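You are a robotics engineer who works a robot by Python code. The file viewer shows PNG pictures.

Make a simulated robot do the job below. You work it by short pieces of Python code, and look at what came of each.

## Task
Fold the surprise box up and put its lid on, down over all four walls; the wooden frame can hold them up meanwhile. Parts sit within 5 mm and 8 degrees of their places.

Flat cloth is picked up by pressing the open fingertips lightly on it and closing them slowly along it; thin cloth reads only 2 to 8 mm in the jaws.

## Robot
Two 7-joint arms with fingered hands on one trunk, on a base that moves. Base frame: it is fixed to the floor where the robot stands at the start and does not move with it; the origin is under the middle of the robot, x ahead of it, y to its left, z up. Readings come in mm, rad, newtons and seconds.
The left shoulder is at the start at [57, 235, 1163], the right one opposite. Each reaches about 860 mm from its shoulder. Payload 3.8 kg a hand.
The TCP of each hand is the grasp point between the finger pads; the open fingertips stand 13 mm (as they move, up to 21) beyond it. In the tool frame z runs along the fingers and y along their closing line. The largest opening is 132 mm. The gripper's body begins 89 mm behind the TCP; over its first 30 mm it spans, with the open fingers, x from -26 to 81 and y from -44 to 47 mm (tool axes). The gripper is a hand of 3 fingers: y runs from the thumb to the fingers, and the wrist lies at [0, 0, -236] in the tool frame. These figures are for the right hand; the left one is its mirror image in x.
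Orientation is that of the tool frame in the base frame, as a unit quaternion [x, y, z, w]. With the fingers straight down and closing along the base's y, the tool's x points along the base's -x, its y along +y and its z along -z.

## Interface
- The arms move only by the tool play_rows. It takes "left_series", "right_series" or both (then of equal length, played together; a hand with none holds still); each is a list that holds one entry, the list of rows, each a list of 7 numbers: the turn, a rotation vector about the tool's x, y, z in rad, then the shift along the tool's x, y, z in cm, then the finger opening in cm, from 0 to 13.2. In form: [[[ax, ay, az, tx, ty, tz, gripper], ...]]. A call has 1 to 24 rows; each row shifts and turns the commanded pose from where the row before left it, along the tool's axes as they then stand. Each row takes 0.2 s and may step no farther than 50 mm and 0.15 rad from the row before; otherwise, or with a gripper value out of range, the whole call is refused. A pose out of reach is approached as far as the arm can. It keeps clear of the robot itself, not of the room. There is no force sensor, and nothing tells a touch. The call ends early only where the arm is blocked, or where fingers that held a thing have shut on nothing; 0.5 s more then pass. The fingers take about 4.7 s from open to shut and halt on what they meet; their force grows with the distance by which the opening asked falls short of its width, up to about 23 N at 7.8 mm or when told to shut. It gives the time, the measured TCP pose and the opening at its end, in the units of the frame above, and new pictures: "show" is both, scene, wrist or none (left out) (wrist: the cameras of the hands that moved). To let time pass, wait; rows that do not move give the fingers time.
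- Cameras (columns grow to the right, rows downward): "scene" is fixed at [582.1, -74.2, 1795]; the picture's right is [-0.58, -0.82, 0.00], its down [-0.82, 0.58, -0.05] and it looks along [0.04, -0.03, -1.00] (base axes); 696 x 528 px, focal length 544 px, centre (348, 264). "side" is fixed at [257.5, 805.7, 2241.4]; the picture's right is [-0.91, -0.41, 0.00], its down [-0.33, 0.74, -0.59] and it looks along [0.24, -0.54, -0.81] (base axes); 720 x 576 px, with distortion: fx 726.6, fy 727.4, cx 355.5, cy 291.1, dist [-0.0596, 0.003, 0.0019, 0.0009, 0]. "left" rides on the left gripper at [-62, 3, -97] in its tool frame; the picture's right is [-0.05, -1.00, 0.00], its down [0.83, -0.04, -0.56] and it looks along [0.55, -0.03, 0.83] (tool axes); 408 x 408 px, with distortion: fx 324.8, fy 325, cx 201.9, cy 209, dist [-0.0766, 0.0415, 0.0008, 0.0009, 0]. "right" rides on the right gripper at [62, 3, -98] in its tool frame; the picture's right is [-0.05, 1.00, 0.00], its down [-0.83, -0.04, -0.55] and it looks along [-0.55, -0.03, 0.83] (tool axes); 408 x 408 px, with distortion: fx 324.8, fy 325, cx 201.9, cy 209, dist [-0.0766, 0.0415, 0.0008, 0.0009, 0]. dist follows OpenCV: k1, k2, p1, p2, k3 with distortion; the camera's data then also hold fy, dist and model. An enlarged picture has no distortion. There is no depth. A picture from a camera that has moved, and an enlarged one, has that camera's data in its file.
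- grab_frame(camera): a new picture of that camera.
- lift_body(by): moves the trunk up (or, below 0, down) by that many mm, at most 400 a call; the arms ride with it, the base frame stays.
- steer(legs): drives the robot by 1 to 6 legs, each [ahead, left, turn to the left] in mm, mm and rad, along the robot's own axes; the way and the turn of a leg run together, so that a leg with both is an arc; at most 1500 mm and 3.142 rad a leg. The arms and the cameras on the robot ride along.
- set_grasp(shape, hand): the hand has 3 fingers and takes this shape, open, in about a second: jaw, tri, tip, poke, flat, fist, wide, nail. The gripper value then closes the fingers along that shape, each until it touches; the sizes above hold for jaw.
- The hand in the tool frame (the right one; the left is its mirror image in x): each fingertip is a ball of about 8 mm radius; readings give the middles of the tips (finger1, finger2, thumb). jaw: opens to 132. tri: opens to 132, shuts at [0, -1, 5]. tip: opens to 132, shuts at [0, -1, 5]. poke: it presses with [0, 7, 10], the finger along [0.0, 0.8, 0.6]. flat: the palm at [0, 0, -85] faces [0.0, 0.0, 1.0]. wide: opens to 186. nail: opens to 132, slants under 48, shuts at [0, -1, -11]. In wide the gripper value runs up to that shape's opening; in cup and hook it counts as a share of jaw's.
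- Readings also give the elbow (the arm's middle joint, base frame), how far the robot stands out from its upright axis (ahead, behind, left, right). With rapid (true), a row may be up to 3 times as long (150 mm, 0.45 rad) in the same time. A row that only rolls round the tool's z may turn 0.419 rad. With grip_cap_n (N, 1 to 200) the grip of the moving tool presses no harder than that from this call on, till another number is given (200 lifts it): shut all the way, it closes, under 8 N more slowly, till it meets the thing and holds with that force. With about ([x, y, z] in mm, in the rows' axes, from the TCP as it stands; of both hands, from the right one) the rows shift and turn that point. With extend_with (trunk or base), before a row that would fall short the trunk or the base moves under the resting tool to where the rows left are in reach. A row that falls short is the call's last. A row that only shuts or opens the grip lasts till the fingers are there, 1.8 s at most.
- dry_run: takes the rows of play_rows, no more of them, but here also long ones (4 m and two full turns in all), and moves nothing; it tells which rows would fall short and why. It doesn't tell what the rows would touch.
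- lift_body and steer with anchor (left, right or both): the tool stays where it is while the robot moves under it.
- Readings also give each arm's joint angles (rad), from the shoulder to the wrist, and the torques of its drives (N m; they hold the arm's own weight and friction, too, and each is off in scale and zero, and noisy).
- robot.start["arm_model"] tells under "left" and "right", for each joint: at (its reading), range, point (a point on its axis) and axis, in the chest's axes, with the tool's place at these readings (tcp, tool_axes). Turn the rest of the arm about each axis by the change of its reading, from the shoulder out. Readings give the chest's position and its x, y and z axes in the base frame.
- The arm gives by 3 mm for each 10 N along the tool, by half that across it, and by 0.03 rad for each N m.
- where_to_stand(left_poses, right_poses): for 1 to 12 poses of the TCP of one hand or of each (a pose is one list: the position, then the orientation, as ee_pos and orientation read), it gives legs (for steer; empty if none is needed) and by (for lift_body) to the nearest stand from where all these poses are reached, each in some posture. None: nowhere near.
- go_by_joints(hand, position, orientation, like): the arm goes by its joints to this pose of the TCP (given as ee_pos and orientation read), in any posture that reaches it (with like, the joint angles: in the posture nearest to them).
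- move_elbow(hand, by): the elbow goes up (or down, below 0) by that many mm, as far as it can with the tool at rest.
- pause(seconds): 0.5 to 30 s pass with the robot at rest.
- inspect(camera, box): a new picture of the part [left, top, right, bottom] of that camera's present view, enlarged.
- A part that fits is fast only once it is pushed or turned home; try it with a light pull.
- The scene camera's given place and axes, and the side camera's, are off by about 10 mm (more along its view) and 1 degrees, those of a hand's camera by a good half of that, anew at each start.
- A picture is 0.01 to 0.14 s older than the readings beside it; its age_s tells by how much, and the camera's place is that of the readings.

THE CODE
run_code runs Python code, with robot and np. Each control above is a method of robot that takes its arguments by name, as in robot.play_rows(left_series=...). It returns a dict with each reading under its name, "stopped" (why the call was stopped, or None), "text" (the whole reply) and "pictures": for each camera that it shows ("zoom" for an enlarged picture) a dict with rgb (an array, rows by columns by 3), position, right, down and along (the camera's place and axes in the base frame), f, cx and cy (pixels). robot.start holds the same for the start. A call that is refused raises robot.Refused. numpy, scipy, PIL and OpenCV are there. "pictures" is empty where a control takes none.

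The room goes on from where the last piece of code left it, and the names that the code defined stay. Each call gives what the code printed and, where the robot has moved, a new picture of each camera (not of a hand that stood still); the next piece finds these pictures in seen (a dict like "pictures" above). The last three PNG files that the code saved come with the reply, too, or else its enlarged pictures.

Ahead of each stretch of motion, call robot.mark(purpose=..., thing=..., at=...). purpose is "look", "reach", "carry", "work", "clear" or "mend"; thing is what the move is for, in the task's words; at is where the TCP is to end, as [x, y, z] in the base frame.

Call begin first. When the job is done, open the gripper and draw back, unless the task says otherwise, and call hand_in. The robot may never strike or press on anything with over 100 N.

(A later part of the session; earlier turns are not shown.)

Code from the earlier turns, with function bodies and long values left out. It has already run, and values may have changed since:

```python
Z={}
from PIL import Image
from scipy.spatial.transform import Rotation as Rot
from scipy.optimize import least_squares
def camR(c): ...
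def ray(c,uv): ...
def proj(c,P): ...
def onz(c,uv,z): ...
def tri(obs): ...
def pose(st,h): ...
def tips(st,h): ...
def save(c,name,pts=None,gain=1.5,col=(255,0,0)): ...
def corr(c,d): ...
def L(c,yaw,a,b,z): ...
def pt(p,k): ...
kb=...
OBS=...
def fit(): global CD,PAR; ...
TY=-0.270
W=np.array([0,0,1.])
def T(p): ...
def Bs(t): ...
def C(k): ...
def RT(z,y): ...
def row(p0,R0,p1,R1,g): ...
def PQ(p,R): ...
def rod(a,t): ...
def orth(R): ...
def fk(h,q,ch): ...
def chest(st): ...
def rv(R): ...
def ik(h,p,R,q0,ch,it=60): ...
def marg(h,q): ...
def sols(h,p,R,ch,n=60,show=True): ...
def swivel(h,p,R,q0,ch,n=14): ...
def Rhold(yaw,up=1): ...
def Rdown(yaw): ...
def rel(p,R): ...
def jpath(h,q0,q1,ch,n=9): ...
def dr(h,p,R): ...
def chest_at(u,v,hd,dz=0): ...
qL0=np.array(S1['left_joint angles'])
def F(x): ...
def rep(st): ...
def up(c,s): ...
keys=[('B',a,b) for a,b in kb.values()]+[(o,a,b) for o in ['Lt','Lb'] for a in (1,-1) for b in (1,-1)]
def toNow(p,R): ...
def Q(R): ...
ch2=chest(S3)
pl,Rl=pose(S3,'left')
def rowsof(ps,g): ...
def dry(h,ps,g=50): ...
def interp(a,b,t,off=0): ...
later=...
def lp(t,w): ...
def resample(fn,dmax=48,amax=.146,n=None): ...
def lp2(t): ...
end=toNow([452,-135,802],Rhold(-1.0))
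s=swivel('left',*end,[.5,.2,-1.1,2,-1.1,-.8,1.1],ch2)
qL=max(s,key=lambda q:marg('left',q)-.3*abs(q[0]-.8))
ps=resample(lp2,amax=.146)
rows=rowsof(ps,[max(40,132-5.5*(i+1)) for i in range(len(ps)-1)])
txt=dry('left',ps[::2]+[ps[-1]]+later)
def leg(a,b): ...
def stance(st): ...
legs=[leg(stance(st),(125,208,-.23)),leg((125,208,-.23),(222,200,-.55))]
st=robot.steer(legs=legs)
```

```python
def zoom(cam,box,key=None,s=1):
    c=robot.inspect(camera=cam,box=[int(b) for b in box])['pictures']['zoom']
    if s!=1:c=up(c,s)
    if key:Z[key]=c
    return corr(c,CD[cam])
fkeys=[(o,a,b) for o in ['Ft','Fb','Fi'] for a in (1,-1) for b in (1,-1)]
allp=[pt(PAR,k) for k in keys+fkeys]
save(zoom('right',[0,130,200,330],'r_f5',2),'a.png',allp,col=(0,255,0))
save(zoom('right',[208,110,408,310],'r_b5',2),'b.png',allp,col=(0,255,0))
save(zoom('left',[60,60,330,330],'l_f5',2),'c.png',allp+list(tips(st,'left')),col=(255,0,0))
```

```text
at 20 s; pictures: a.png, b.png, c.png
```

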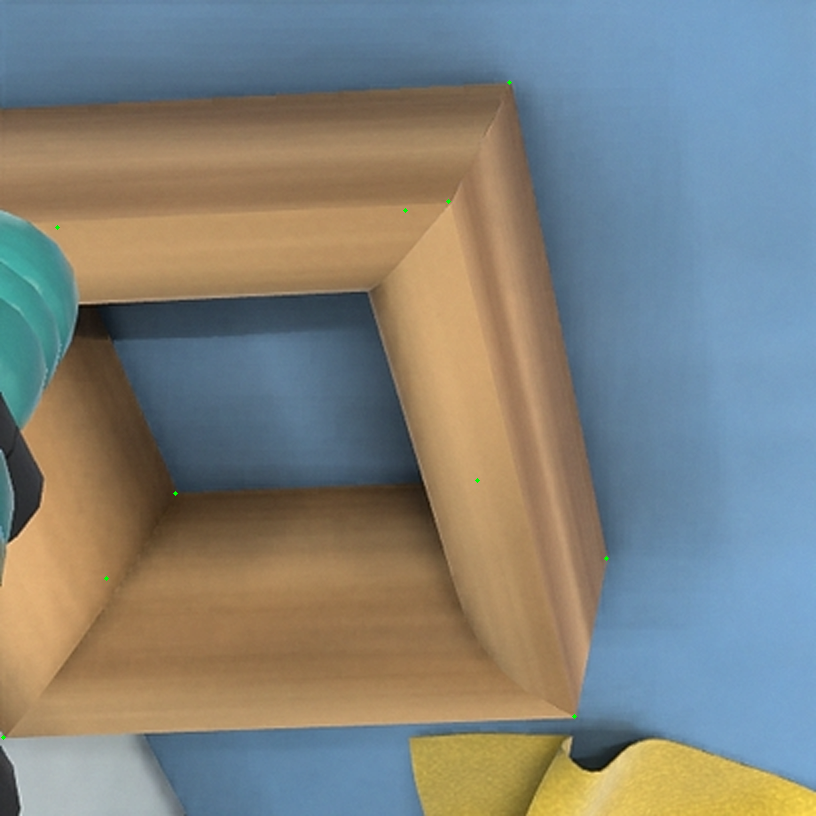

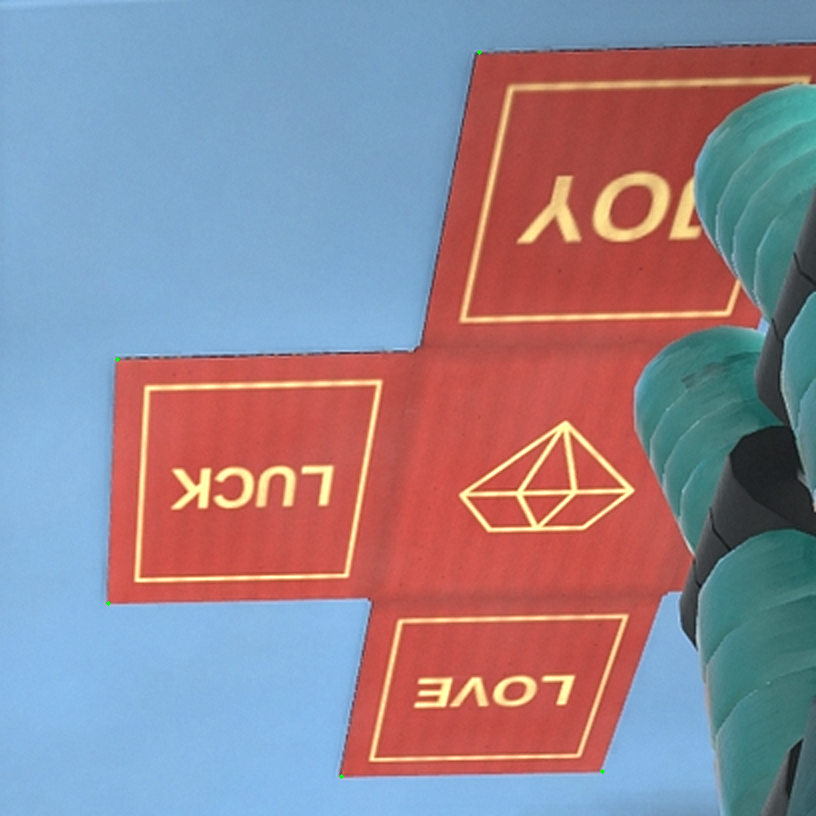

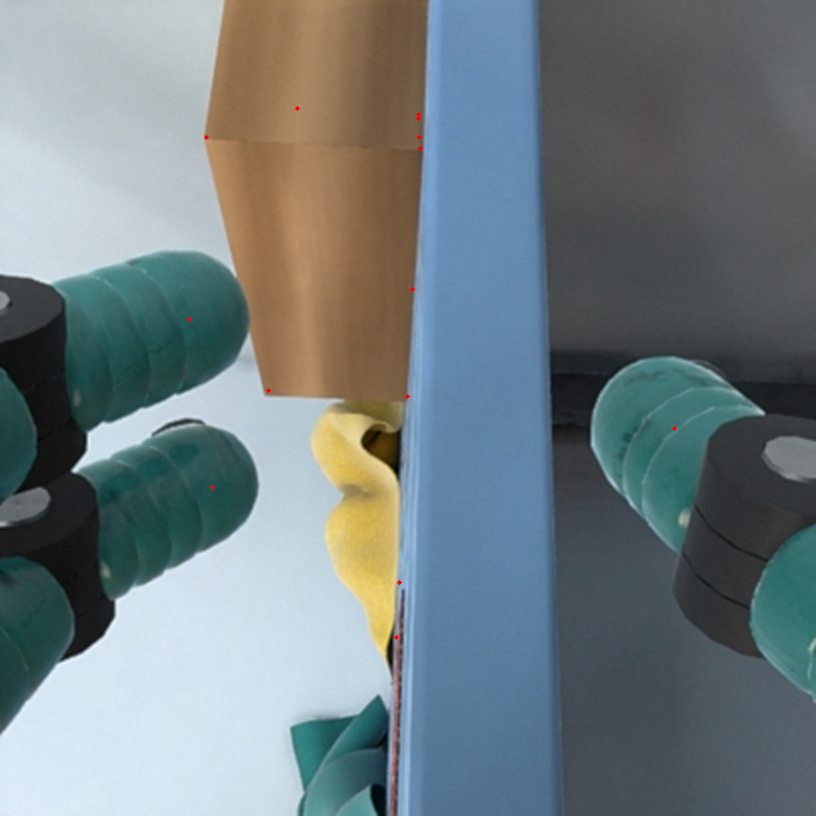

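```python
for k,uv in {('Fb',-1,1):(513,84),('Ft',-1,1):(452,203),('Fb',1,1):(607,560),('Ft',1,1):(575,718),('Ft',1,-1):(4,738),('Fi',1,-1):(176,494)}.items(): OBS.append(('right','r_f5',k,uv,1.5))
for k,uv in {(-2,-1):(477,54),(-1,-2):(117,360),(1,-2):(107,604),(2,-1):(341,777),(2,1):(602,772)}.items(): OBS.append(('right','r_b5',('B',)+k,uv,1.5))
for k,uv in {('Ft',-1,1):(205,138),('Fb',-1,1):(423,150),('Ft',1,1):(265,395),('Fb',1,1):(408,402)}.items(): OBS.append(('left','l_f5',k,uv,1.5))
for p,uv in zip(tips(st,'left'),[(188,312),(203,480),(657,421)]): OBS.append(('left','l_f5',('K',p,0),uv,8))
x0=PAR;fit();zt=PAR['zt']
BC=T([PAR['bx'],PAR['by'],zt]);FC=T([PAR['fx'],PAR['fy'],zt]);LC=T([PAR['lx'],PAR['ly'],zt]);print(BC,FC,LC)
print('table end',T(onz(C('r_f5'),(145,737),zt)),T(onz(C('r_f5'),(186,813),zt)),T(onz(C('sc_w1'),(503,126),zt)),T(onz(C('sc_w1'),(0,308),zt)))
from scipy.interpolate import PchipInterpolator
from scipy.spatial.transform import Slerp
def through(ps):
    d=np.r_[0,np.cumsum([max(1e-3,np.linalg.norm(b[0]-a[0]),200*Rot.from_matrix(a[1].T@b[1]).magnitude()) for a,b in zip(ps,ps[1:])])];d/=d[-1]
    f=PchipInterpolator(d,T([p for p,R in ps]));s=Slerp(d,Rot.from_matrix([R for p,R in ps]))
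    return lambda t:(Bs(f(t)),s(min(1,max(0,t))).as_matrix())
CMD={};GR={'left':40,'right':132}
def ease(t): return .45*t+.55*(.5-.5*np.cos(np.pi*t))
def go(n,left=None,right=None,gl=None,gr=None,fresh=(),test=False,**kw):
    global st
    ser={};new={}
    for h,w,g in [('left',left,gl),('right',right,gr)]:
        if w is None and g is None: continue
        a=pose(st,h) if (h in fresh or h not in CMD) else CMD[h]
        if callable(w): ps=[a]+[w((i+1)/n) for i in range(n)]
        elif w: f=through([a]+[(Bs(p),R) for p,R in w]);ps=[f(ease(t)) for t in np.linspace(0,1,n+1)]
        else: ps=[a]*(n+1)
        g=GR[h] if g is None else g
        ser[h+'_series']=[rowsof(ps,g)];new[h]=(ps[-1],g[-1] if hasattr(g,'__len__') else g)
    d=robot.dry_run(**ser)['text']
    if test or 'fall short' in d:
        print('DRY:',[l[:300] for l in d.split('\n') if 'fingertips' not in l]);return False
    st=robot.play_rows(**ser,**kw)
    for h in new: CMD[h],GR[h]=new[h]
    if st['stopped']: CMD.clear()
    return not st['stopped']
tgt=[BC[0],BC[1],zt+14+12]
robot.mark(purpose='reach',thing='surprise box',at=F(Bs(tgt)))
go(24,right=[([BC[0]-25,BC[1]-22,zt+90],Rdown(0)),(tgt,Rdown(0))],gr=4);rep(st);print(st['right_fingertips'])
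```

```text
zt 801.108±0.992; bx 635.925±0.765; by -220.005±0.862; byaw -0.297±0.001; bw 43.936±0.103; bl 125.085±0.152; fx 523.164±0.695; fy -516.073±0.879; fyaw -0.274±0.002; fo 80.101±0.145; fi 46.439±0.376; fh 61.854±0.297; lx 862.817±1.023; ly -199.146±1.084; lyaw -0.203±0.002; ls 49.028±0.111; lh 23.997±0.275
scene [ 8.67  1.95 13.52] [ 0.26 -0.16  0.24]
side [1.75 3.28 3.45] [-0.42  0.   -0.44]
right [3.06 2.2  2.36] [ 0.28 -0.11  0.13]
left [0.6  1.82 1.38] [ 0.56  0.14 -0.2 ]
rms 0.6707265030269138
sc_lh ('K', array([434.96, -14.21, 995.25]), 0) [-2.04  0.97]
r_blank1 ('B', 1, 2) [-2.56 -0.89]
[671.57 -42.41 801.11] [ 641.86 -357.83  801.11] [884.68  38.21 801.11]
table end [ 798.33 -453.38  801.11] [ 841.56 -453.32  801.11] [ 526.49 -452.1   801.11] [ 527.48 -136.68  801.11]
t 25.4 stopped None base [220.52 204.95] -0.554 chest z 1063.9
  left [ 448.36 -134.27  801.6 ] z [0.542, -0.841, -0.003] y [0.002, -0.002, 1.0] g 39.3 elb [343. 355. 736.]
    q [0.332, -0.051, -1.047, 1.918, -1.34, -0.696, 1.04] tq [3.74, -5.48, -1.2, 6.3, -0.62, 0.72, 0.01]
  right [671.63 -41.98 826.8 ] z [0.004, 0.001, -1.0] y [0.003, 1.0, 0.001] g 5.5 elb [ 441. -216. 1141.]
    q [2.246, 0.6, -1.689, 1.482, 1.845, -1.274, -0.827] tq [18.18, 2.8, 8.45, -1.3, 0.06, -0.05, -0.04]
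  ! right joints allow a turn about the tool's z of: [4.363, -2.094]
[[12.0, 9.9, 4.5], [-12.0, 10.0, 5.0], [-0.1, -11.2, 5.2]]
at 25 s; pictures: scene, right, side
```

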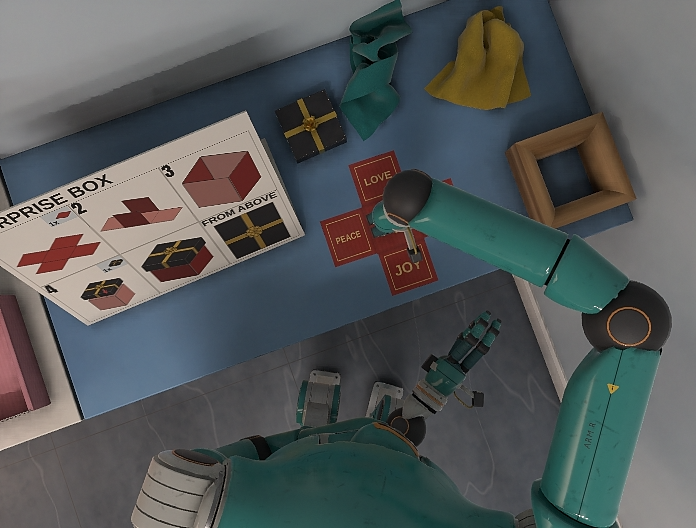

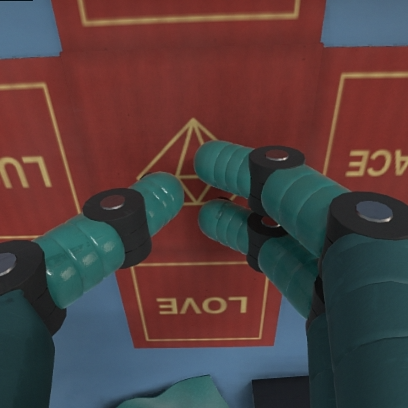

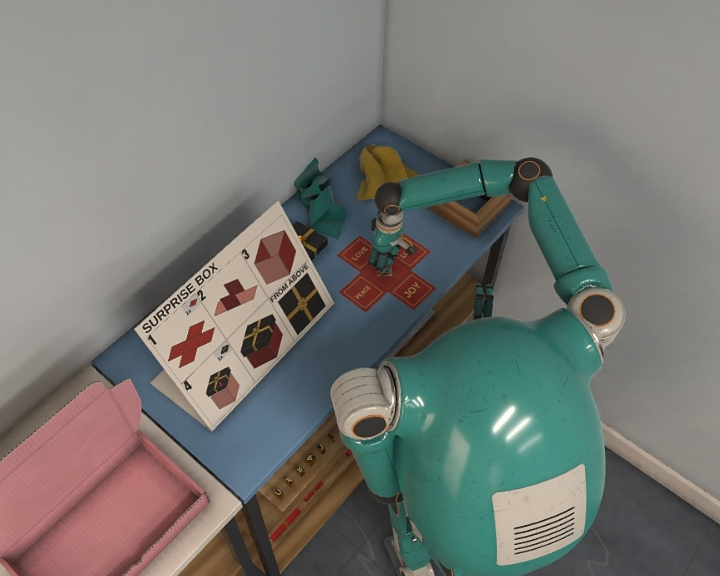

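```python
S6=st;Z['r_6']=seen['right'];c=C('r_6');p,R=pose(st,'right')
def intool(c,uv,x,p,R):
    o,d=ray(c,uv);o=R.T@(o-p);d=R.T@d;return o+d*(x-o[0])/d[0]
for nm,uv,x in [('f dist',(277,156),22),('f mid',(374,211),23),('th dist',(112,202),11),('th mid',(0,265),12)]: print(nm,intool(c,uv,x,p,R))
c=zoom('right',[0,0,408,408],'r_6z',2)
save(c,'a.png',[pt(PAR,k) for k in keys+[('B',a,b) for a in (1,-1) for b in (1,-1)]]+list(tips(st,'right')),col=(0,255,0))
save(zoom('side',[325,205,445,301]),'b.png')
```

```text
f dist [ 22.    24.33 -14.38]
f mid [ 23.    37.55 -43.84]
th dist [ 11.   -22.84 -16.31]
th mid [ 12.   -42.46 -42.82]
at 25 s; pictures: a.png, b.png
```

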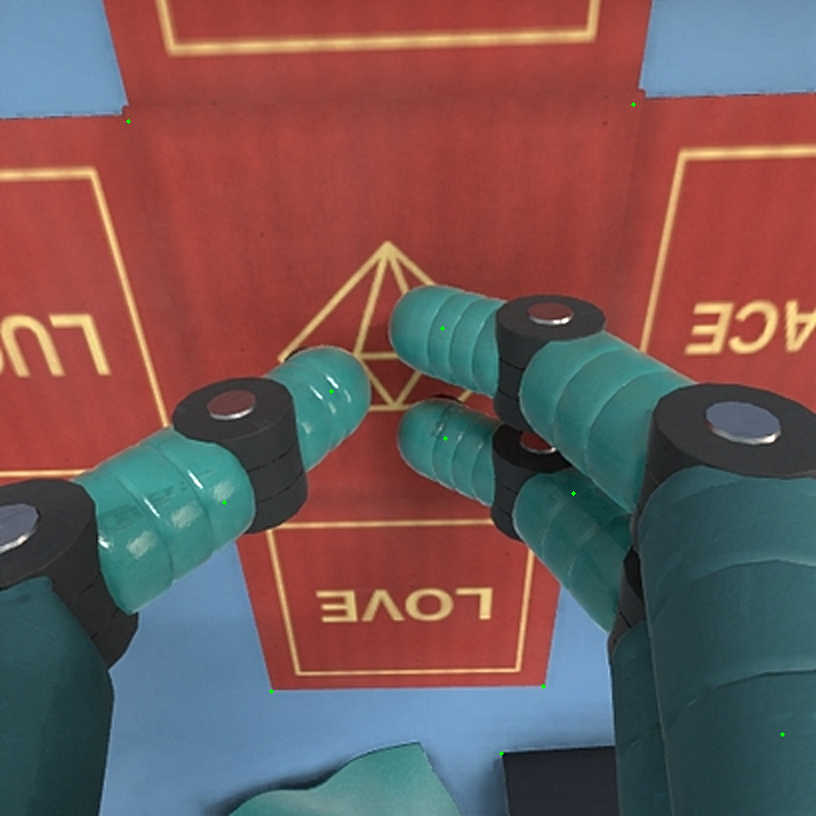

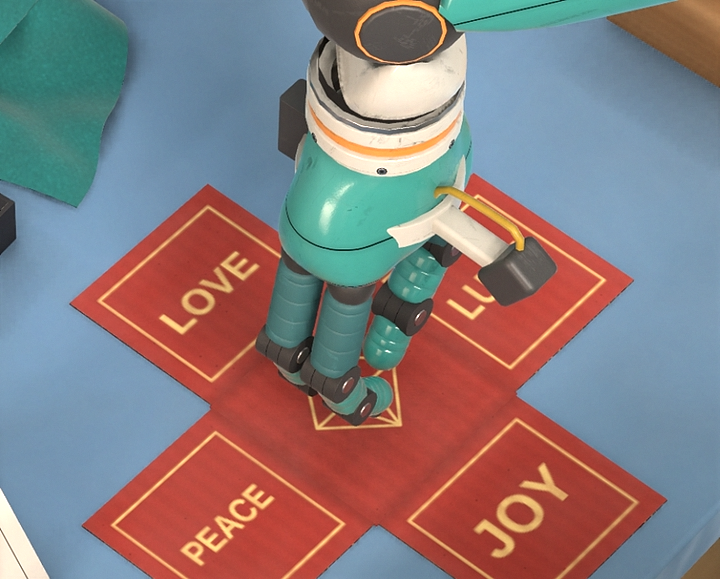

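```python
def force(h,s0,s1):
    q=np.array(s1[h+'_joint angles']);pp,RR,P,A=fk(h,q,chest(s1));J=np.cross(A,pp-P)/1000
    dt=np.array(s1[h+'_joint torques'])-np.array(s0[h+'_joint torques'])
    return T(np.linalg.lstsq(J,dt,rcond=None)[0])
tgt=[BC[0],BC[1],813.8]
robot.mark(purpose='reach',thing='surprise box',at=F(Bs(tgt)))
go(4,right=[(tgt,Rdown(0))]);rep(st);print(st['right_fingertips'],force('right',S6,st));S7=st
```

```text
t 26.5 stopped None base [220.52 204.95] -0.554 chest z 1064.0
  left [ 448.02 -134.16  801.8 ] z [0.542, -0.841, -0.003] y [0.002, -0.002, 1.0] g 39.3 elb [343. 355. 736.]
    q [0.332, -0.051, -1.047, 1.918, -1.34, -0.696, 1.04] tq [3.93, -5.69, -1.09, 6.3, -0.67, 0.72, 0.05]
  right [671.91 -43.35 814.7 ] z [0.006, -0.001, -1.0] y [0.003, 1.0, -0.001] g 5.3 elb [ 439. -217. 1132.]
    q [2.227, 0.592, -1.695, 1.478, 1.826, -1.262, -0.824] tq [14.95, 1.67, 6.3, -0.97, -0.03, 0.27, -0.01]
  ! right joints allow a turn about the tool's z of: [4.363, -2.094]
[[12.0, 9.9, 4.5], [-12.0, 10.0, 5.0], [-0.1, -11.2, 5.2]] [ 1.26  0.17 -7.77]
at 27 s; pictures: scene, right, side
```

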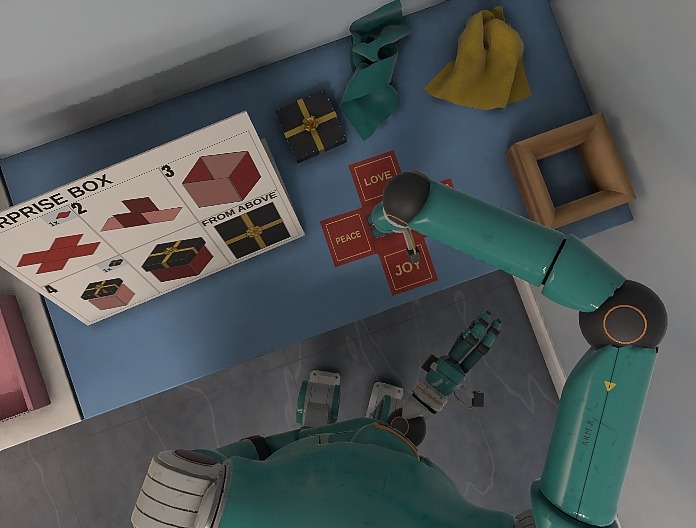

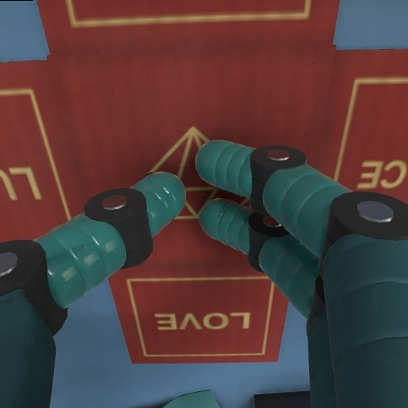

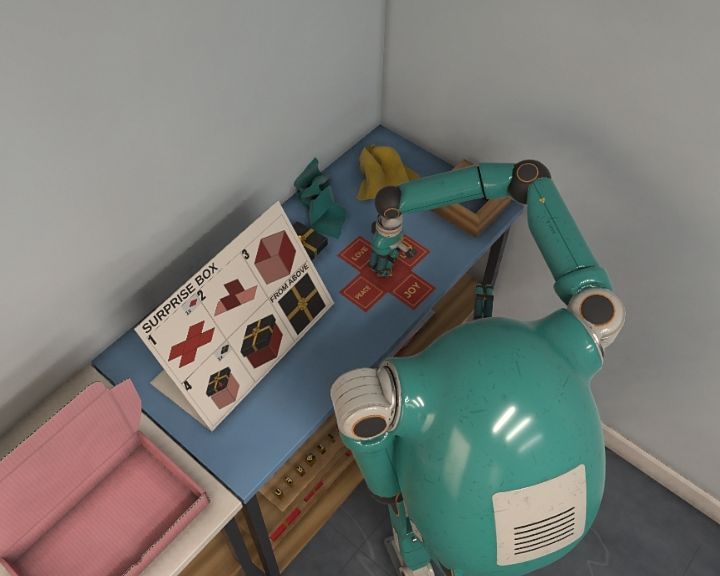

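```python
tgt=[605,-135,813.2]
robot.mark(purpose='work',thing='surprise box',at=F(Bs(tgt)))
go(12,right=[([BC[0]-3,BC[1]-4,813.2],Rdown(0)),(tgt,Rdown(0.023))]);rep(st);print(st['right_fingertips'],force('right',S6,st));S8=st
```

```text
t 29.4 stopped None base [220.52 204.95] -0.554 chest z 1064.2
  left [ 448.25 -133.89  801.8 ] z [0.542, -0.841, -0.003] y [0.002, -0.002, 1.0] g 39.3 elb [343. 355. 736.]
    q [0.332, -0.051, -1.047, 1.916, -1.34, -0.696, 1.042] tq [3.62, -5.88, -1.07, 6.31, -0.62, 0.72, 0.0]
  right [ 607.24 -133.98  815.9 ] z [0.0, 0.0, -1.0] y [-0.023, 1.0, 0.0] g 3.3 elb [ 371. -288. 1147.]
    q [2.21, 0.916, -1.745, 1.756, 1.782, -1.218, -0.906] tq [14.17, 2.68, 4.39, -0.33, 0.03, -0.69, -0.01]
  ! right joints allow a turn about the tool's z of: [4.363, -2.094]
[[12.0, 9.9, 4.5], [-12.0, 10.0, 5.0], [-0.4, -10.3, 3.4]] [-3.03 -2.22 -8.03]
at 29 s; pictures: scene, right, side
```

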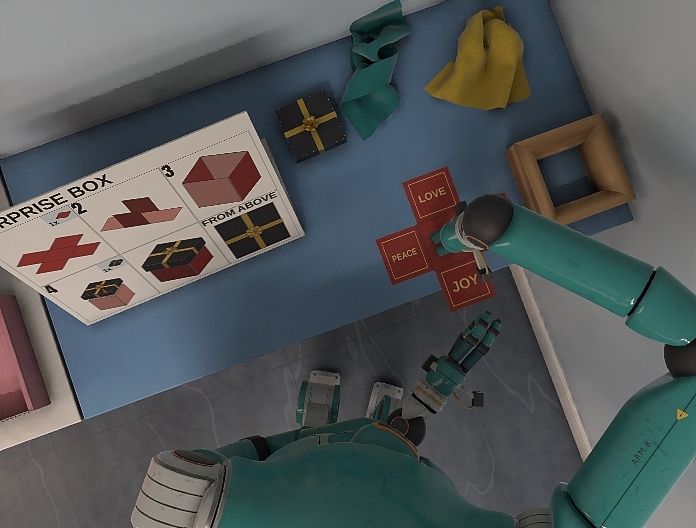

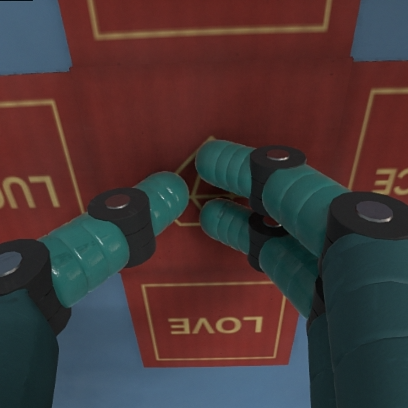

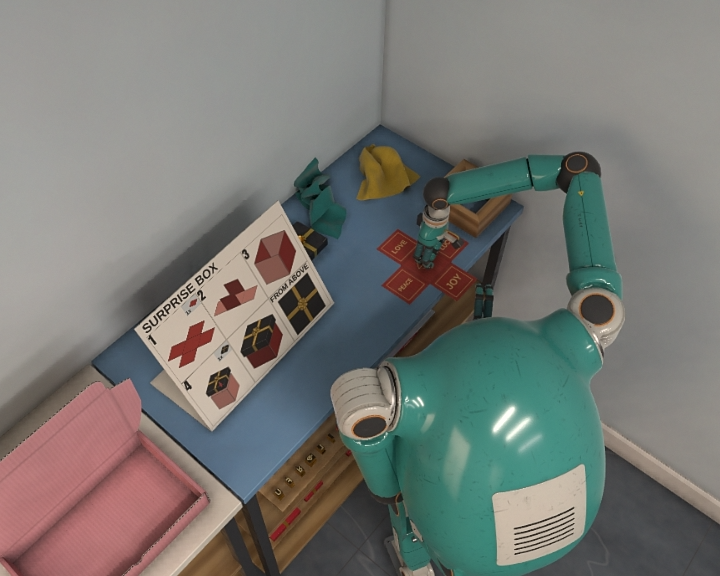

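```python
save(zoom('scene',[355,160,565,320],'sc_8'),'a.png')
save(zoom('side',[372,218,492,314],'si_8'),'b.png')
save(zoom('left',[0,0,408,408],'l_8',2),'c.png')
```

```text
at 29 s; pictures: a.png, b.png, c.png
```

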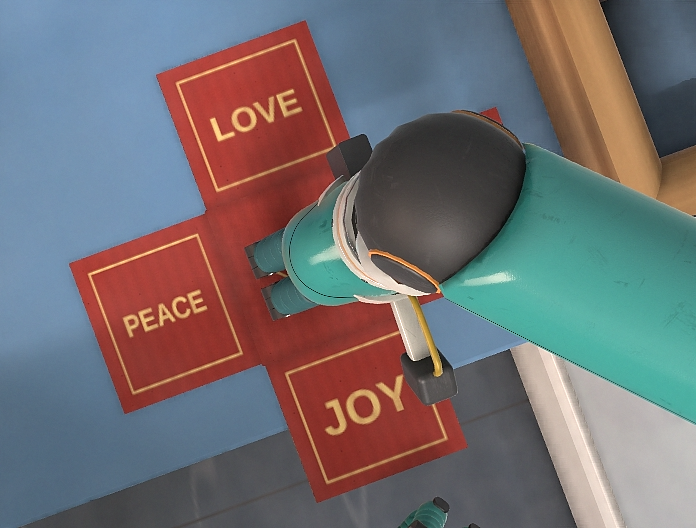

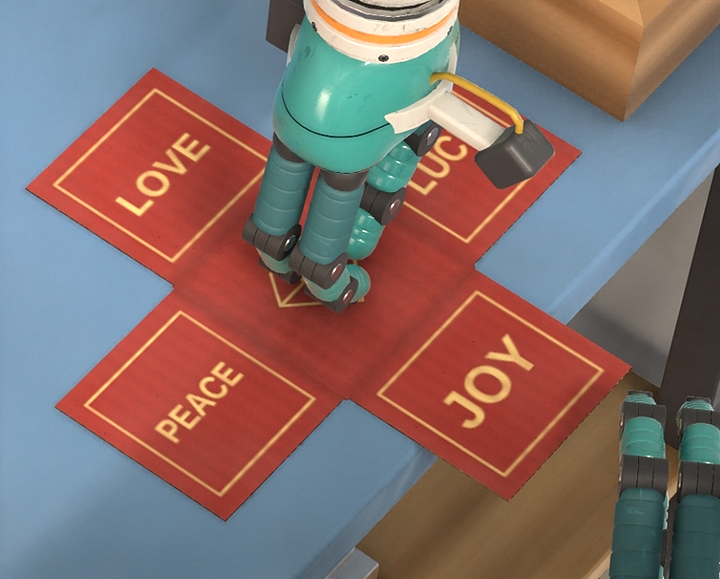

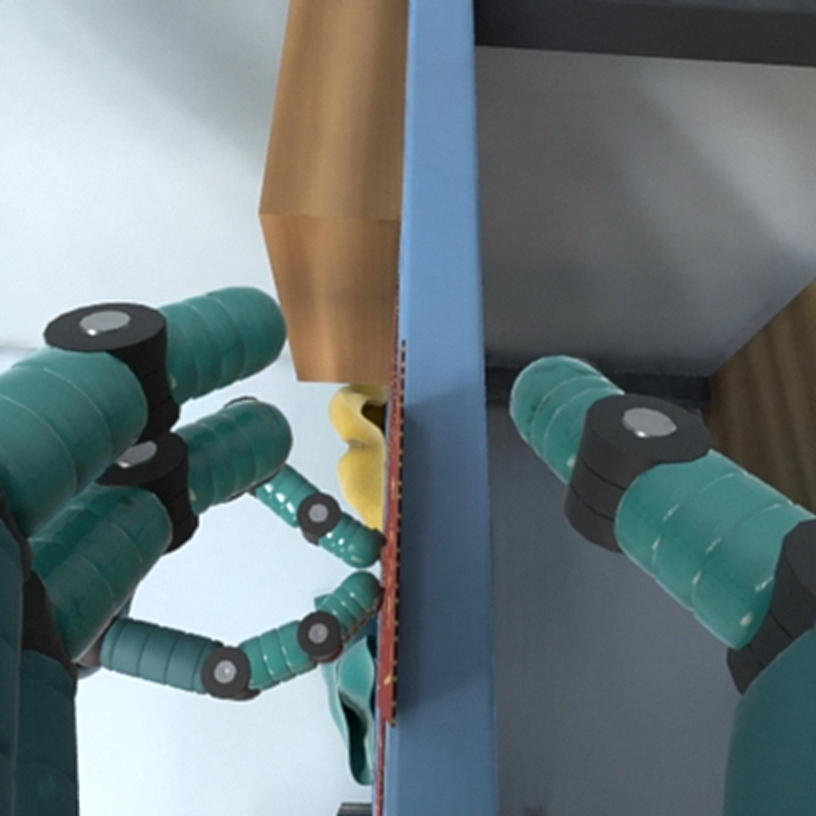

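```python
bw,bl=PAR['bw'],PAR['bl']
def bloc(k): m={1:bw,2:bl};return np.array([np.sign(k[0])*m[abs(k[0])],np.sign(k[1])*m[abs(k[1])],0])
ob=[('sc_8',(2,1),(157,74)),('sc_8',(2,-1),(304,20)),('sc_8',(1,2),(68,263)),('sc_8',(-1,2),(125,413)),('sc_8',(-2,1),(316,503)),('sc_8',(-2,-1),(468,447)),('sc_8',(1,-2),(496,106)),
('si_8',(2,1),(26,188)),('si_8',(2,-1),(153,67)),('si_8',(1,2),(55,406)),('si_8',(-1,2),(226,519)),('si_8',(-2,1),(507,500)),('si_8',(-2,-1),(631,366)),('si_8',(-1,-2),(582,151))]
s=least_squares(lambda x:np.concatenate([proj(C(c),Bs(np.array([x[0],x[1],zt+1])+rod(W,x[2])@bloc(k)))[0]-uv for c,k,uv in ob]),[605,-135,0]);print(s.x,s.x[2],s.fun)
B8=s.x
print([proj(C('l_8'),Bs(np.array([B8[0],B8[1],zt+.5])+rod(W,B8[2])@bloc(k))) for k in [(-2,1),(-2,-1)]])
print('edge',T(onz(C('sc_8'),(288,430),zt)),T(onz(C('sc_8'),(458,369),zt)))
print(st['left_fingertips'])
```

```text
[ 609.58 -126.57    0.  ] 0.002109085122425562 [-0.97 -0.02  1.38 -0.38  0.86 -0.71 -0.26  0.05  0.78 -1.04 -0.08 -0.75 -0.3   0.3  -0.73  0.1   0.    0.43 -0.46 -0.06 -0.71  1.05  1.08  0.21
  0.81  0.37  0.02  0.49]
[array([[385.8 , 711.21]]), array([[399.01, 336.13]])]
edge [526.28 -82.08 801.11] [ 525.7  -180.93  801.11]
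[[-11.9, 28.6, 4.8], [12.4, 27.9, 5.0], [-0.4, -30.5, 4.1]]
at 29 s; pictures: none, as the robot has not moved
```

```python
RH=Rhold(-1.0);tgt=[505,-120,801.2]
robot.mark(purpose='reach',thing='surprise box',at=F(Bs(tgt)))
f=through([pose(st,'left'),(Bs(tgt),RH)])
go(8,left=lambda t:f(ease(min(1,t*8/6))),gl=[36,33,30,26,22,18,0,0]);rep(st);print(st['left_fingertips']);S9=st
```

```text
t 32.5 stopped None base [220.52 204.95] -0.554 chest z 1064.2
  left [ 504.73 -120.13  800.3 ] z [0.542, -0.841, -0.003] y [0.002, -0.002, 1.0] g 0.1 elb [374. 369. 729.]
    q [0.382, 0.042, -0.927, 1.993, -1.162, -0.644, 0.97] tq [4.39, -4.93, -0.9, 6.63, -0.64, 0.94, 0.01]
  right [ 604.48 -134.13  814.8 ] z [0.0, 0.0, -1.0] y [-0.023, 1.0, 0.0] g 4.8 elb [ 371. -288. 1147.]
    q [2.21, 0.918, -1.745, 1.756, 1.782, -1.22, -0.904] tq [13.99, 2.45, 4.87, -0.96, -0.16, -0.34, -0.02]
  ! left joints allow a turn about the tool's z of: [5.236, -0.698]
[[-11.4, 7.4, 5.1], [12.3, 6.1, 3.9], [0.7, -6.2, 2.7]]
at 33 s; pictures: scene, left, side
```

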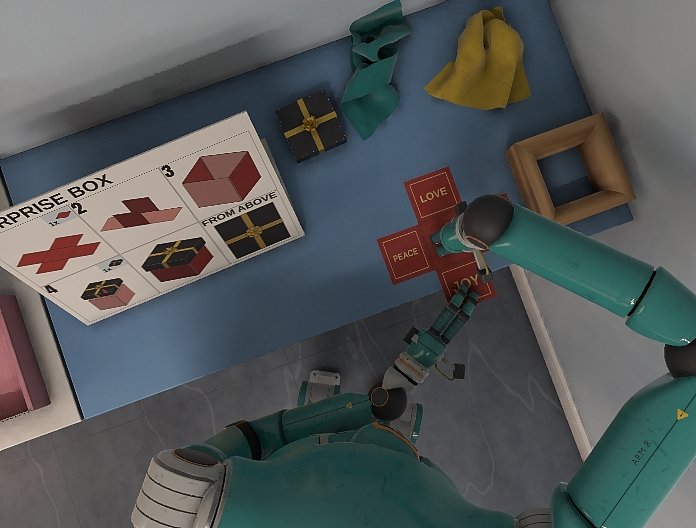

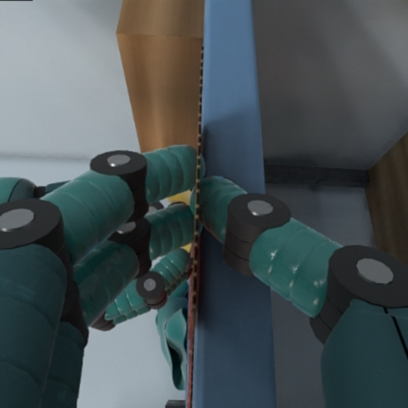

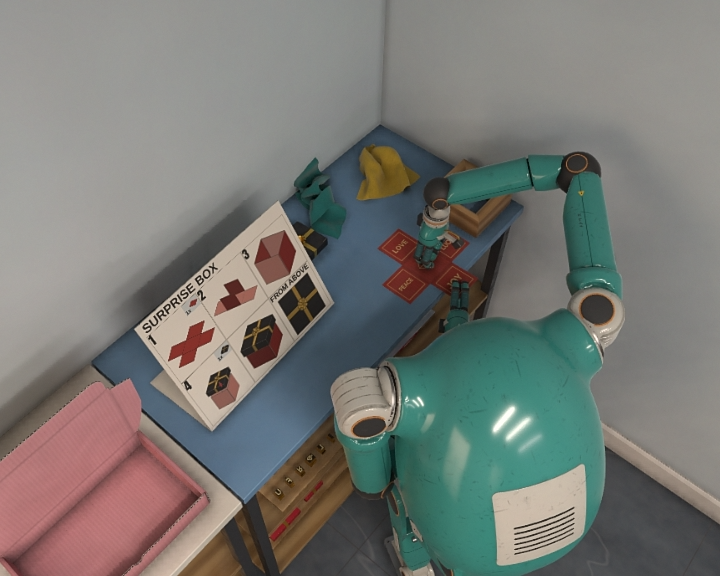

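```python
robot.mark(purpose='carry',thing='surprise box',at=F(Bs([512,-125,850])))
fl=through([CMD['left'],(Bs([512,-125,850]),RH)])
fr=through([CMD['right'],(Bs([607,-140,880]),Rdown(0)),(Bs([615,-200,1010]),Rdown(0))])
go(12,left=lambda t:fl(ease(max(0,(t-1/3)*1.5))),right=lambda t:fr(ease(t)));rep(st);print(st['left_fingertips']);S10=st
```

```text
t 35.4 stopped None base [220.52 204.95] -0.554 chest z 1064.0
  left [ 511.46 -126.46  849.5 ] z [0.542, -0.841, -0.003] y [0.002, -0.002, 1.0] g 0.1 elb [392. 344. 731.]
    q [0.466, 0.021, -0.935, 2.101, -0.979, -0.773, 0.773] tq [5.89, -4.71, -0.11, 5.84, -0.66, 1.07, 0.04]
  right [ 616.81 -199.3  1009.5 ] z [-0.0, 0.002, -1.0] y [-0.001, 1.0, 0.002] g 4.5 elb [ 332. -288. 1219.]
    q [2.442, 1.031, -1.604, 1.475, 2.016, -1.621, -1.185] tq [17.07, 0.86, 8.04, -1.75, 0.02, -0.13, -0.04]
  ! left joints allow a turn about the tool's z of: [5.236, -0.524]
  ! right joints allow a turn about the tool's z of: [4.538, -1.92]
[[-11.4, 7.4, 5.1], [12.3, 6.1, 3.9], [0.7, -6.2, 2.7]]
at 35 s; pictures: scene, right, left, side
```

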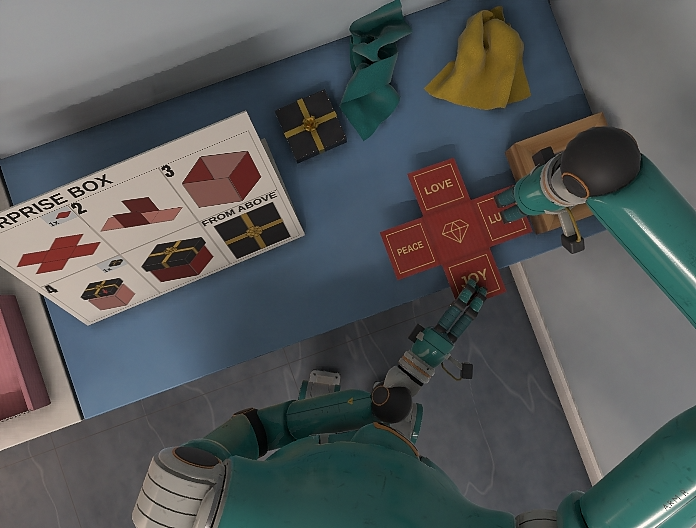

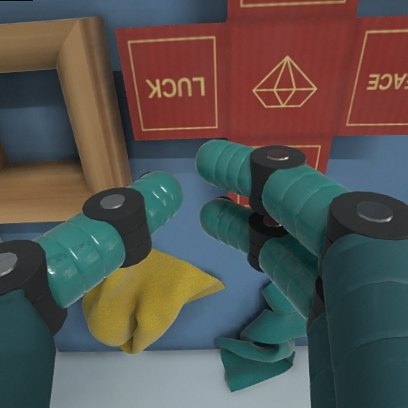

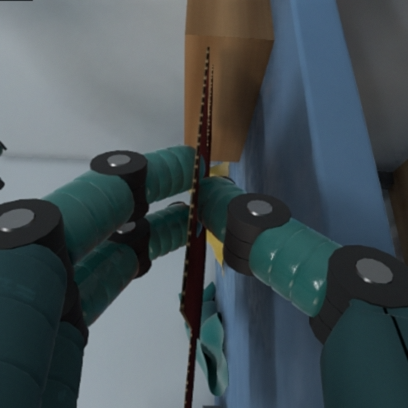

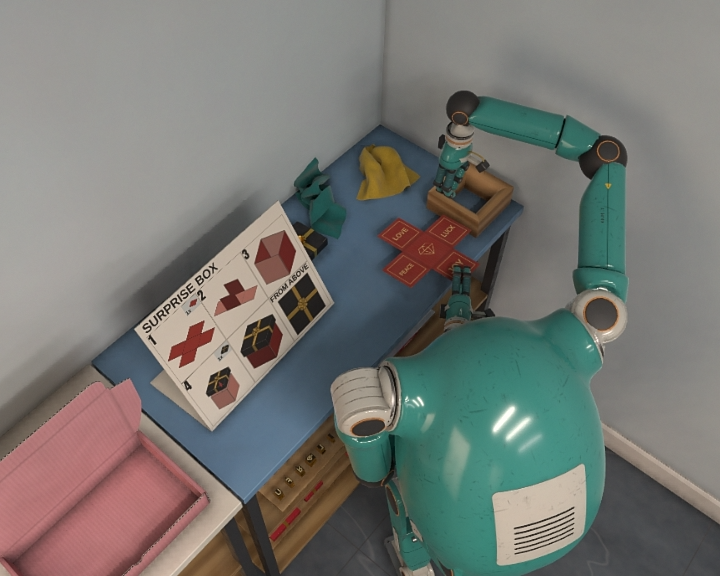

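```python
a=zoom('scene',[360,150,565,305],'sc_10');b=zoom('side',[372,205,492,301],'si_10')
save(a,'a.png');save(b,'b.png')
l=zoom('left',[0,0,408,408],'l_10',2);r=zoom('right',[0,0,408,408],'r_10',2)
Image.fromarray(np.clip(np.hstack([l['rgb'],r['rgb']])*1.5,0,255).astype(np.uint8)).save('c.png')
```

```text
at 35 s; pictures: a.png, b.png, c.png
```

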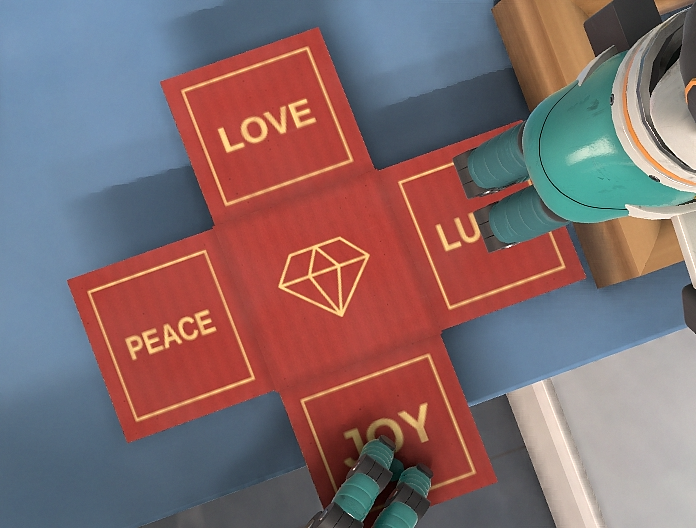

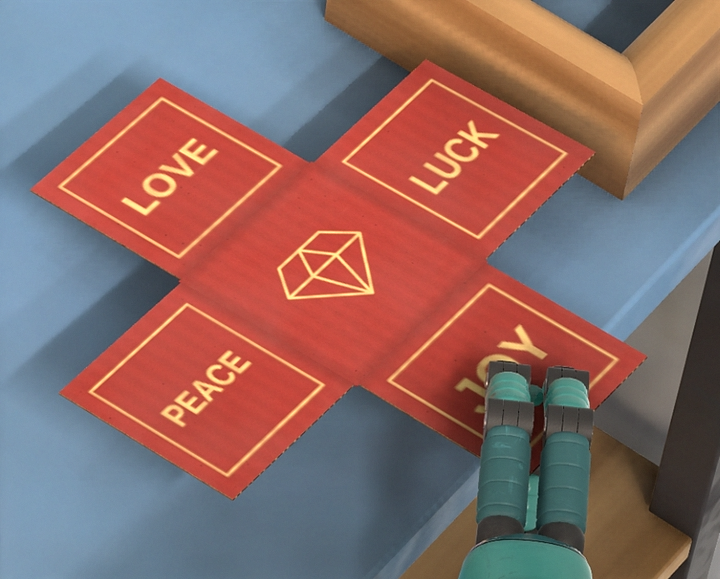

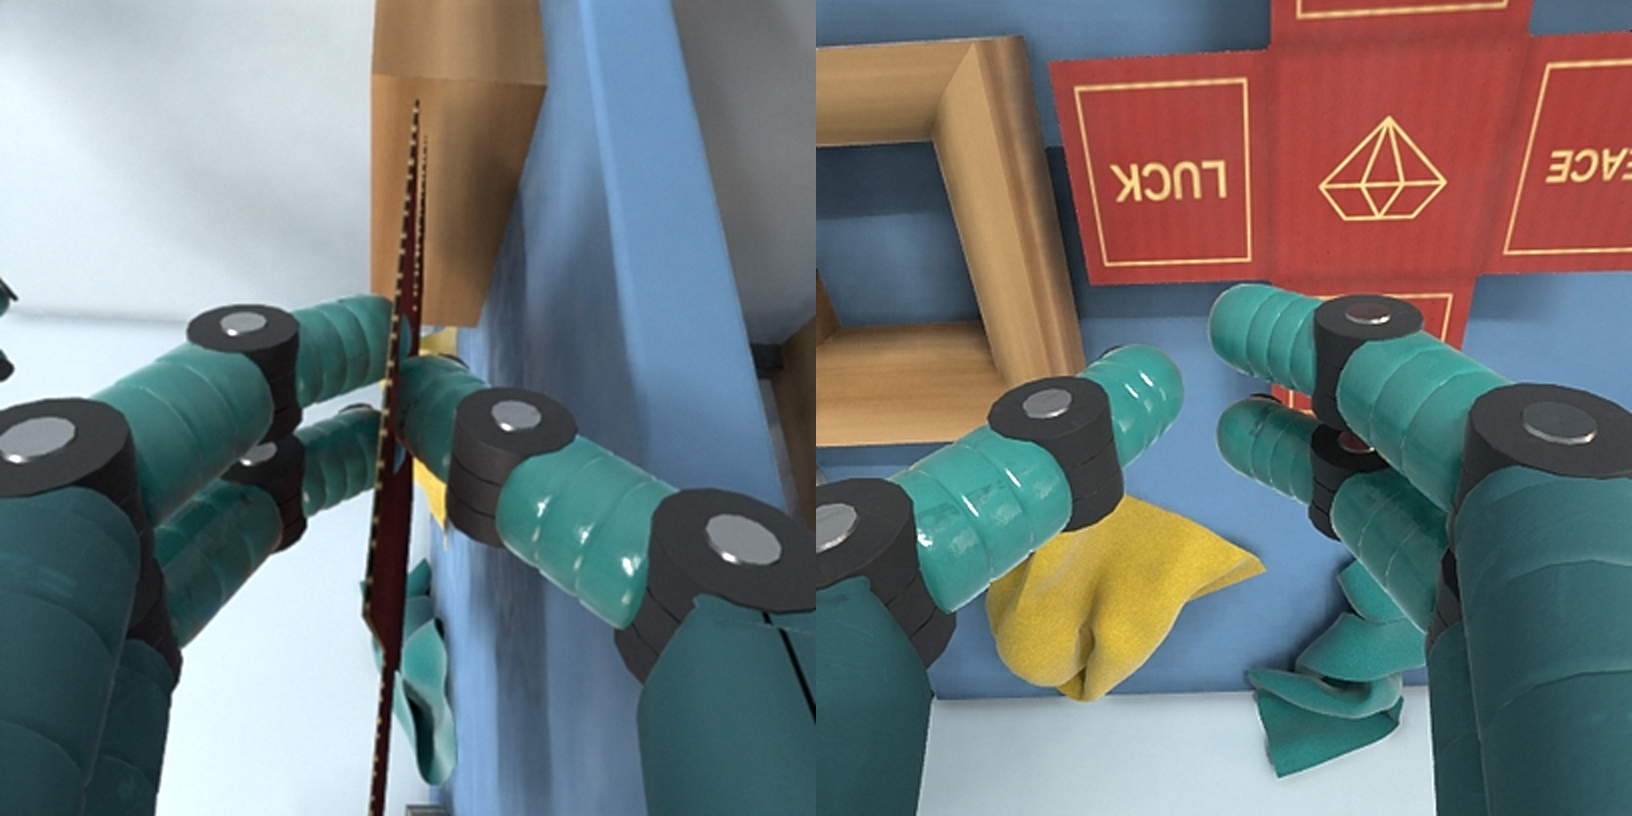

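```python
hb=45.2
def bpt(x,k):
    # x: centre(3), rotvec(3), hinge angles LOVE(+u),JOY(-u),PEACE(+v),LUCK(-v)
    a,b=k;Lf=bl-hb
    if abs(a)==2: th=x[6] if a>0 else x[7];q=[np.sign(a)*(hb+Lf*np.cos(th)),b*bw,Lf*np.sin(th)]
    elif abs(b)==2: th=x[8] if b>0 else x[9];q=[a*bw,np.sign(b)*(hb+Lf*np.cos(th)),Lf*np.sin(th)]
    else: q=[a*hb,b*hb,0]
    return x[:3]+Rot.from_rotvec(x[3:6]).apply(q)
def bfit(ob,x,prior=.5):
    cc={c:C(c) for c,_,_ in ob};x=np.array(x,float)
    s=least_squares(lambda y:np.concatenate([proj(cc[c],Bs(bpt(y,k)))[0]-uv for c,k,uv in ob]+[(y[6:]-x[6:])/prior]),x)
    print('centre',s.x[:3],'rot deg',np.degrees(s.x[3:6]),'hinges LOVE JOY PEACE LUCK',np.degrees(s.x[6:]),'\nres',s.fun.round(1))
    return s.x
ob=[('sc_10',(2,1),(160,81)),('sc_10',(2,-1),(318,27)),('sc_10',(1,2),(67,281)),('sc_10',(-1,2),(128,443)),('sc_10',(-2,-1),(498,482)),('sc_10',(-1,-2),(585,279)),('sc_10',(1,1),(215,227)),('sc_10',(1,-1),(376,170)),('sc_10',(-1,1),(278,391)),('sc_10',(-1,-1),(441,332)),
('si_10',(2,1),(31,190)),('si_10',(2,-1),(160,78)),('si_10',(1,2),(60,393)),('si_10',(-1,2),(233,499)),('si_10',(-2,-1),(648,356)),('si_10',(-1,-2),(595,152)),('si_10',(1,-2),(426,59)),('si_10',(1,1),(180,280)),('si_10',(1,-1),(312,162)),('si_10',(-1,1),(357,384)),('si_10',(-1,-1),(486,262)),
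('r_10',(-1,-2),(232,62)),('r_10',(1,-2),(274,286)),('r_10',(-1,-1),(453,46)),('r_10',(-1,1),(714,35)),('r_10',(1,1),(663,275)),('r_10',(1,-1),(452,281)),
('l_10',(-2,-1),(414,94)),('l_10',(-2,1),(362,617)),('l_10',(-1,-2),(423,134))]
X10=bfit(ob,[614,-132,845,0,0,0,0,0,0,0])
for k in kb.values(): print(k,bpt(X10,k))
print([ (k,proj(C('r_10'),pt(PAR,k))[0]) for k in [('Fb',-1,1),('Ft',-1,1),('Fi',1,-1)]])
```

```text
centre [ 614.3  -132.66  847.39] rot deg [ 2.71  3.69 -0.85] hinges LOVE JOY PEACE LUCK [-0.51 -2.45  0.45  0.48] 
res [  0.3  -0.1   1.5   0.8  -1.9  -3.6  -4.1  -2.3  -5.    1.9   0.5   1.9  -3.3  -1.8   0.9  -0.9  -4.4   0.6  -0.7   1.9  -0.7   0.2   1.9  -0.
  -4.1  -1.   -4.5   0.9  -2.6   6.1   2.3   1.8   2.4   0.8  -2.1   0.7   0.3  -1.1  -2.8   2.8   1.3  -0.2   3.3  -5.9   1.1  -4.6   3.3  -2.9
   4.7  -2.3   0.8   1.9   2.3  -0.6  -2.1   8.5   0.6 -17.1  -4.8   1.5  -0.   -0.1   0.    0. ]
(2, 1) [739.78 -90.4  840.65]
(2, -1) [ 738.35 -178.17  836.53]
(1, -2) [ 656.14 -258.2   839.36]
(-1, -2) [ 568.46 -257.04  845.04]
(-2, -1) [ 488.63 -174.72  850.01]
(-2, 1) [490.06 -86.96 854.13]
(-1, 2) [572.54  -7.18 856.72]
(1, 2) [660.22  -8.34 851.04]
[(('Fb', -1, 1), array([207.86,  34.46])), (('Ft', -1, 1), array([158.78,  41.35])), (('Fi', 1, -1), array([ 25.32, 325.83]))]
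at 35 s; pictures: none, as the robot has not moved
```

```python
def bfit(ob,x,prior=.5):
    cc={o[0]:C(o[0]) for o in ob};x=np.array(x,float)
    s=least_squares(lambda y:np.concatenate([(proj(cc[o[0]],Bs(bpt(y,o[1])))[0]-o[2])/(np.array(o[3]) if len(o)>3 else 1) for o in ob]+[(y[6:]-x[6:])/prior]),x)
    print('centre',s.x[:3],'rot deg',np.degrees(s.x[3:6]),'hinges LOVE JOY PEACE LUCK',np.degrees(s.x[6:]),'\nres',s.fun.round(1))
    return s.x
ob=[o+((3,15),) if o[0]=='l_10' else o for o in ob]
X10=bfit(ob,[614,-132,845,0,0,0,0,0,0,0])
for k in kb.values(): print(k,bpt(X10,k))
```

```text
centre [ 614.49 -133.74  846.5 ] rot deg [ 3.49  3.59 -0.16] hinges LOVE JOY PEACE LUCK [ 0.14 -1.51 -0.29  1.48] 
res [-0.   0.2  0.  -0.2  0.  -1.5 -0.1 -0.9 -0.8 -1.2  1.3 -2.  -2.1 -1.5  0.7 -2.  -1.2  0.2  0.9 -0.2 -0.8 -0.3 -0.2  0.2 -0.6 -0.   0.7  0.5 -0.5
  1.9  0.7 -0.4 -0.4 -0.  -0.7  0.5 -0.6 -0.4  0.3  1.3  1.7 -0.9  0.7 -0.5  1.  -1.9 -1.5 -0.6 -0.4 -3.2 -0.5  1.1  0.9 -0.2  0.1  0.1 -1.5 -2.6
 -0.4  0.2  0.  -0.1 -0.   0.1]
(2, 1) [739.55 -90.02 841.51]
(2, -1) [ 739.13 -177.72  836.18]
(1, -2) [ 657.87 -258.73  838.21]
(-1, -2) [ 570.17 -258.65  843.72]
(-2, -1) [ 489.34 -177.34  849.59]
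(-2, 1) [489.76 -89.64 854.92]
(-1, 2) [571.21  -8.82 856.45]
(1, 2) [658.91  -8.9  850.94]
at 35 s; pictures: none, as the robot has not moved
```

```python
robot.mark(purpose='reach',thing='surprise box',at=F(Bs([FC[0],FC[1],880])))
st=robot.set_grasp(shape='fist',hand='right');rep(st);print(st['right_fingertips']);S11=st
save(zoom('right',[0,0,408,408],'r_11',2),'a.png',tips(st,'right'))
save(zoom('side',[400,115,520,211],'si_11'),'b.png',tips(st,'right'))
save(zoom('scene',[480,140,620,246],'sc_11'),'c.png',tips(st,'right'))
```

```text
t 37.0 stopped None base [220.52 204.95] -0.554 chest z 1064.0
  left [ 511.43 -126.36  849.2 ] z [0.542, -0.841, -0.003] y [0.002, -0.002, 1.0] g 0.1 elb [392. 344. 731.]
    q [0.466, 0.021, -0.935, 2.101, -0.981, -0.773, 0.775] tq [6.19, -4.59, -0.09, 6.0, -0.59, 1.01, 0.01]
  right [ 616.88 -199.18 1009.3 ] z [-0.002, -0.0, -1.0] y [-0.003, 1.0, -0.0] g 0.0 elb [ 332. -288. 1219.]
    q [2.442, 1.031, -1.604, 1.475, 2.016, -1.621, -1.183] tq [16.58, 1.19, 7.97, -1.57, 0.05, -0.07, 0.01]
[[11.6, -34.4, -75.9], [-11.7, -34.7, -77.3], [-0.1, 3.8, -4.3]]
at 37 s; pictures: scene, right, side, a.png, b.png, c.png
```

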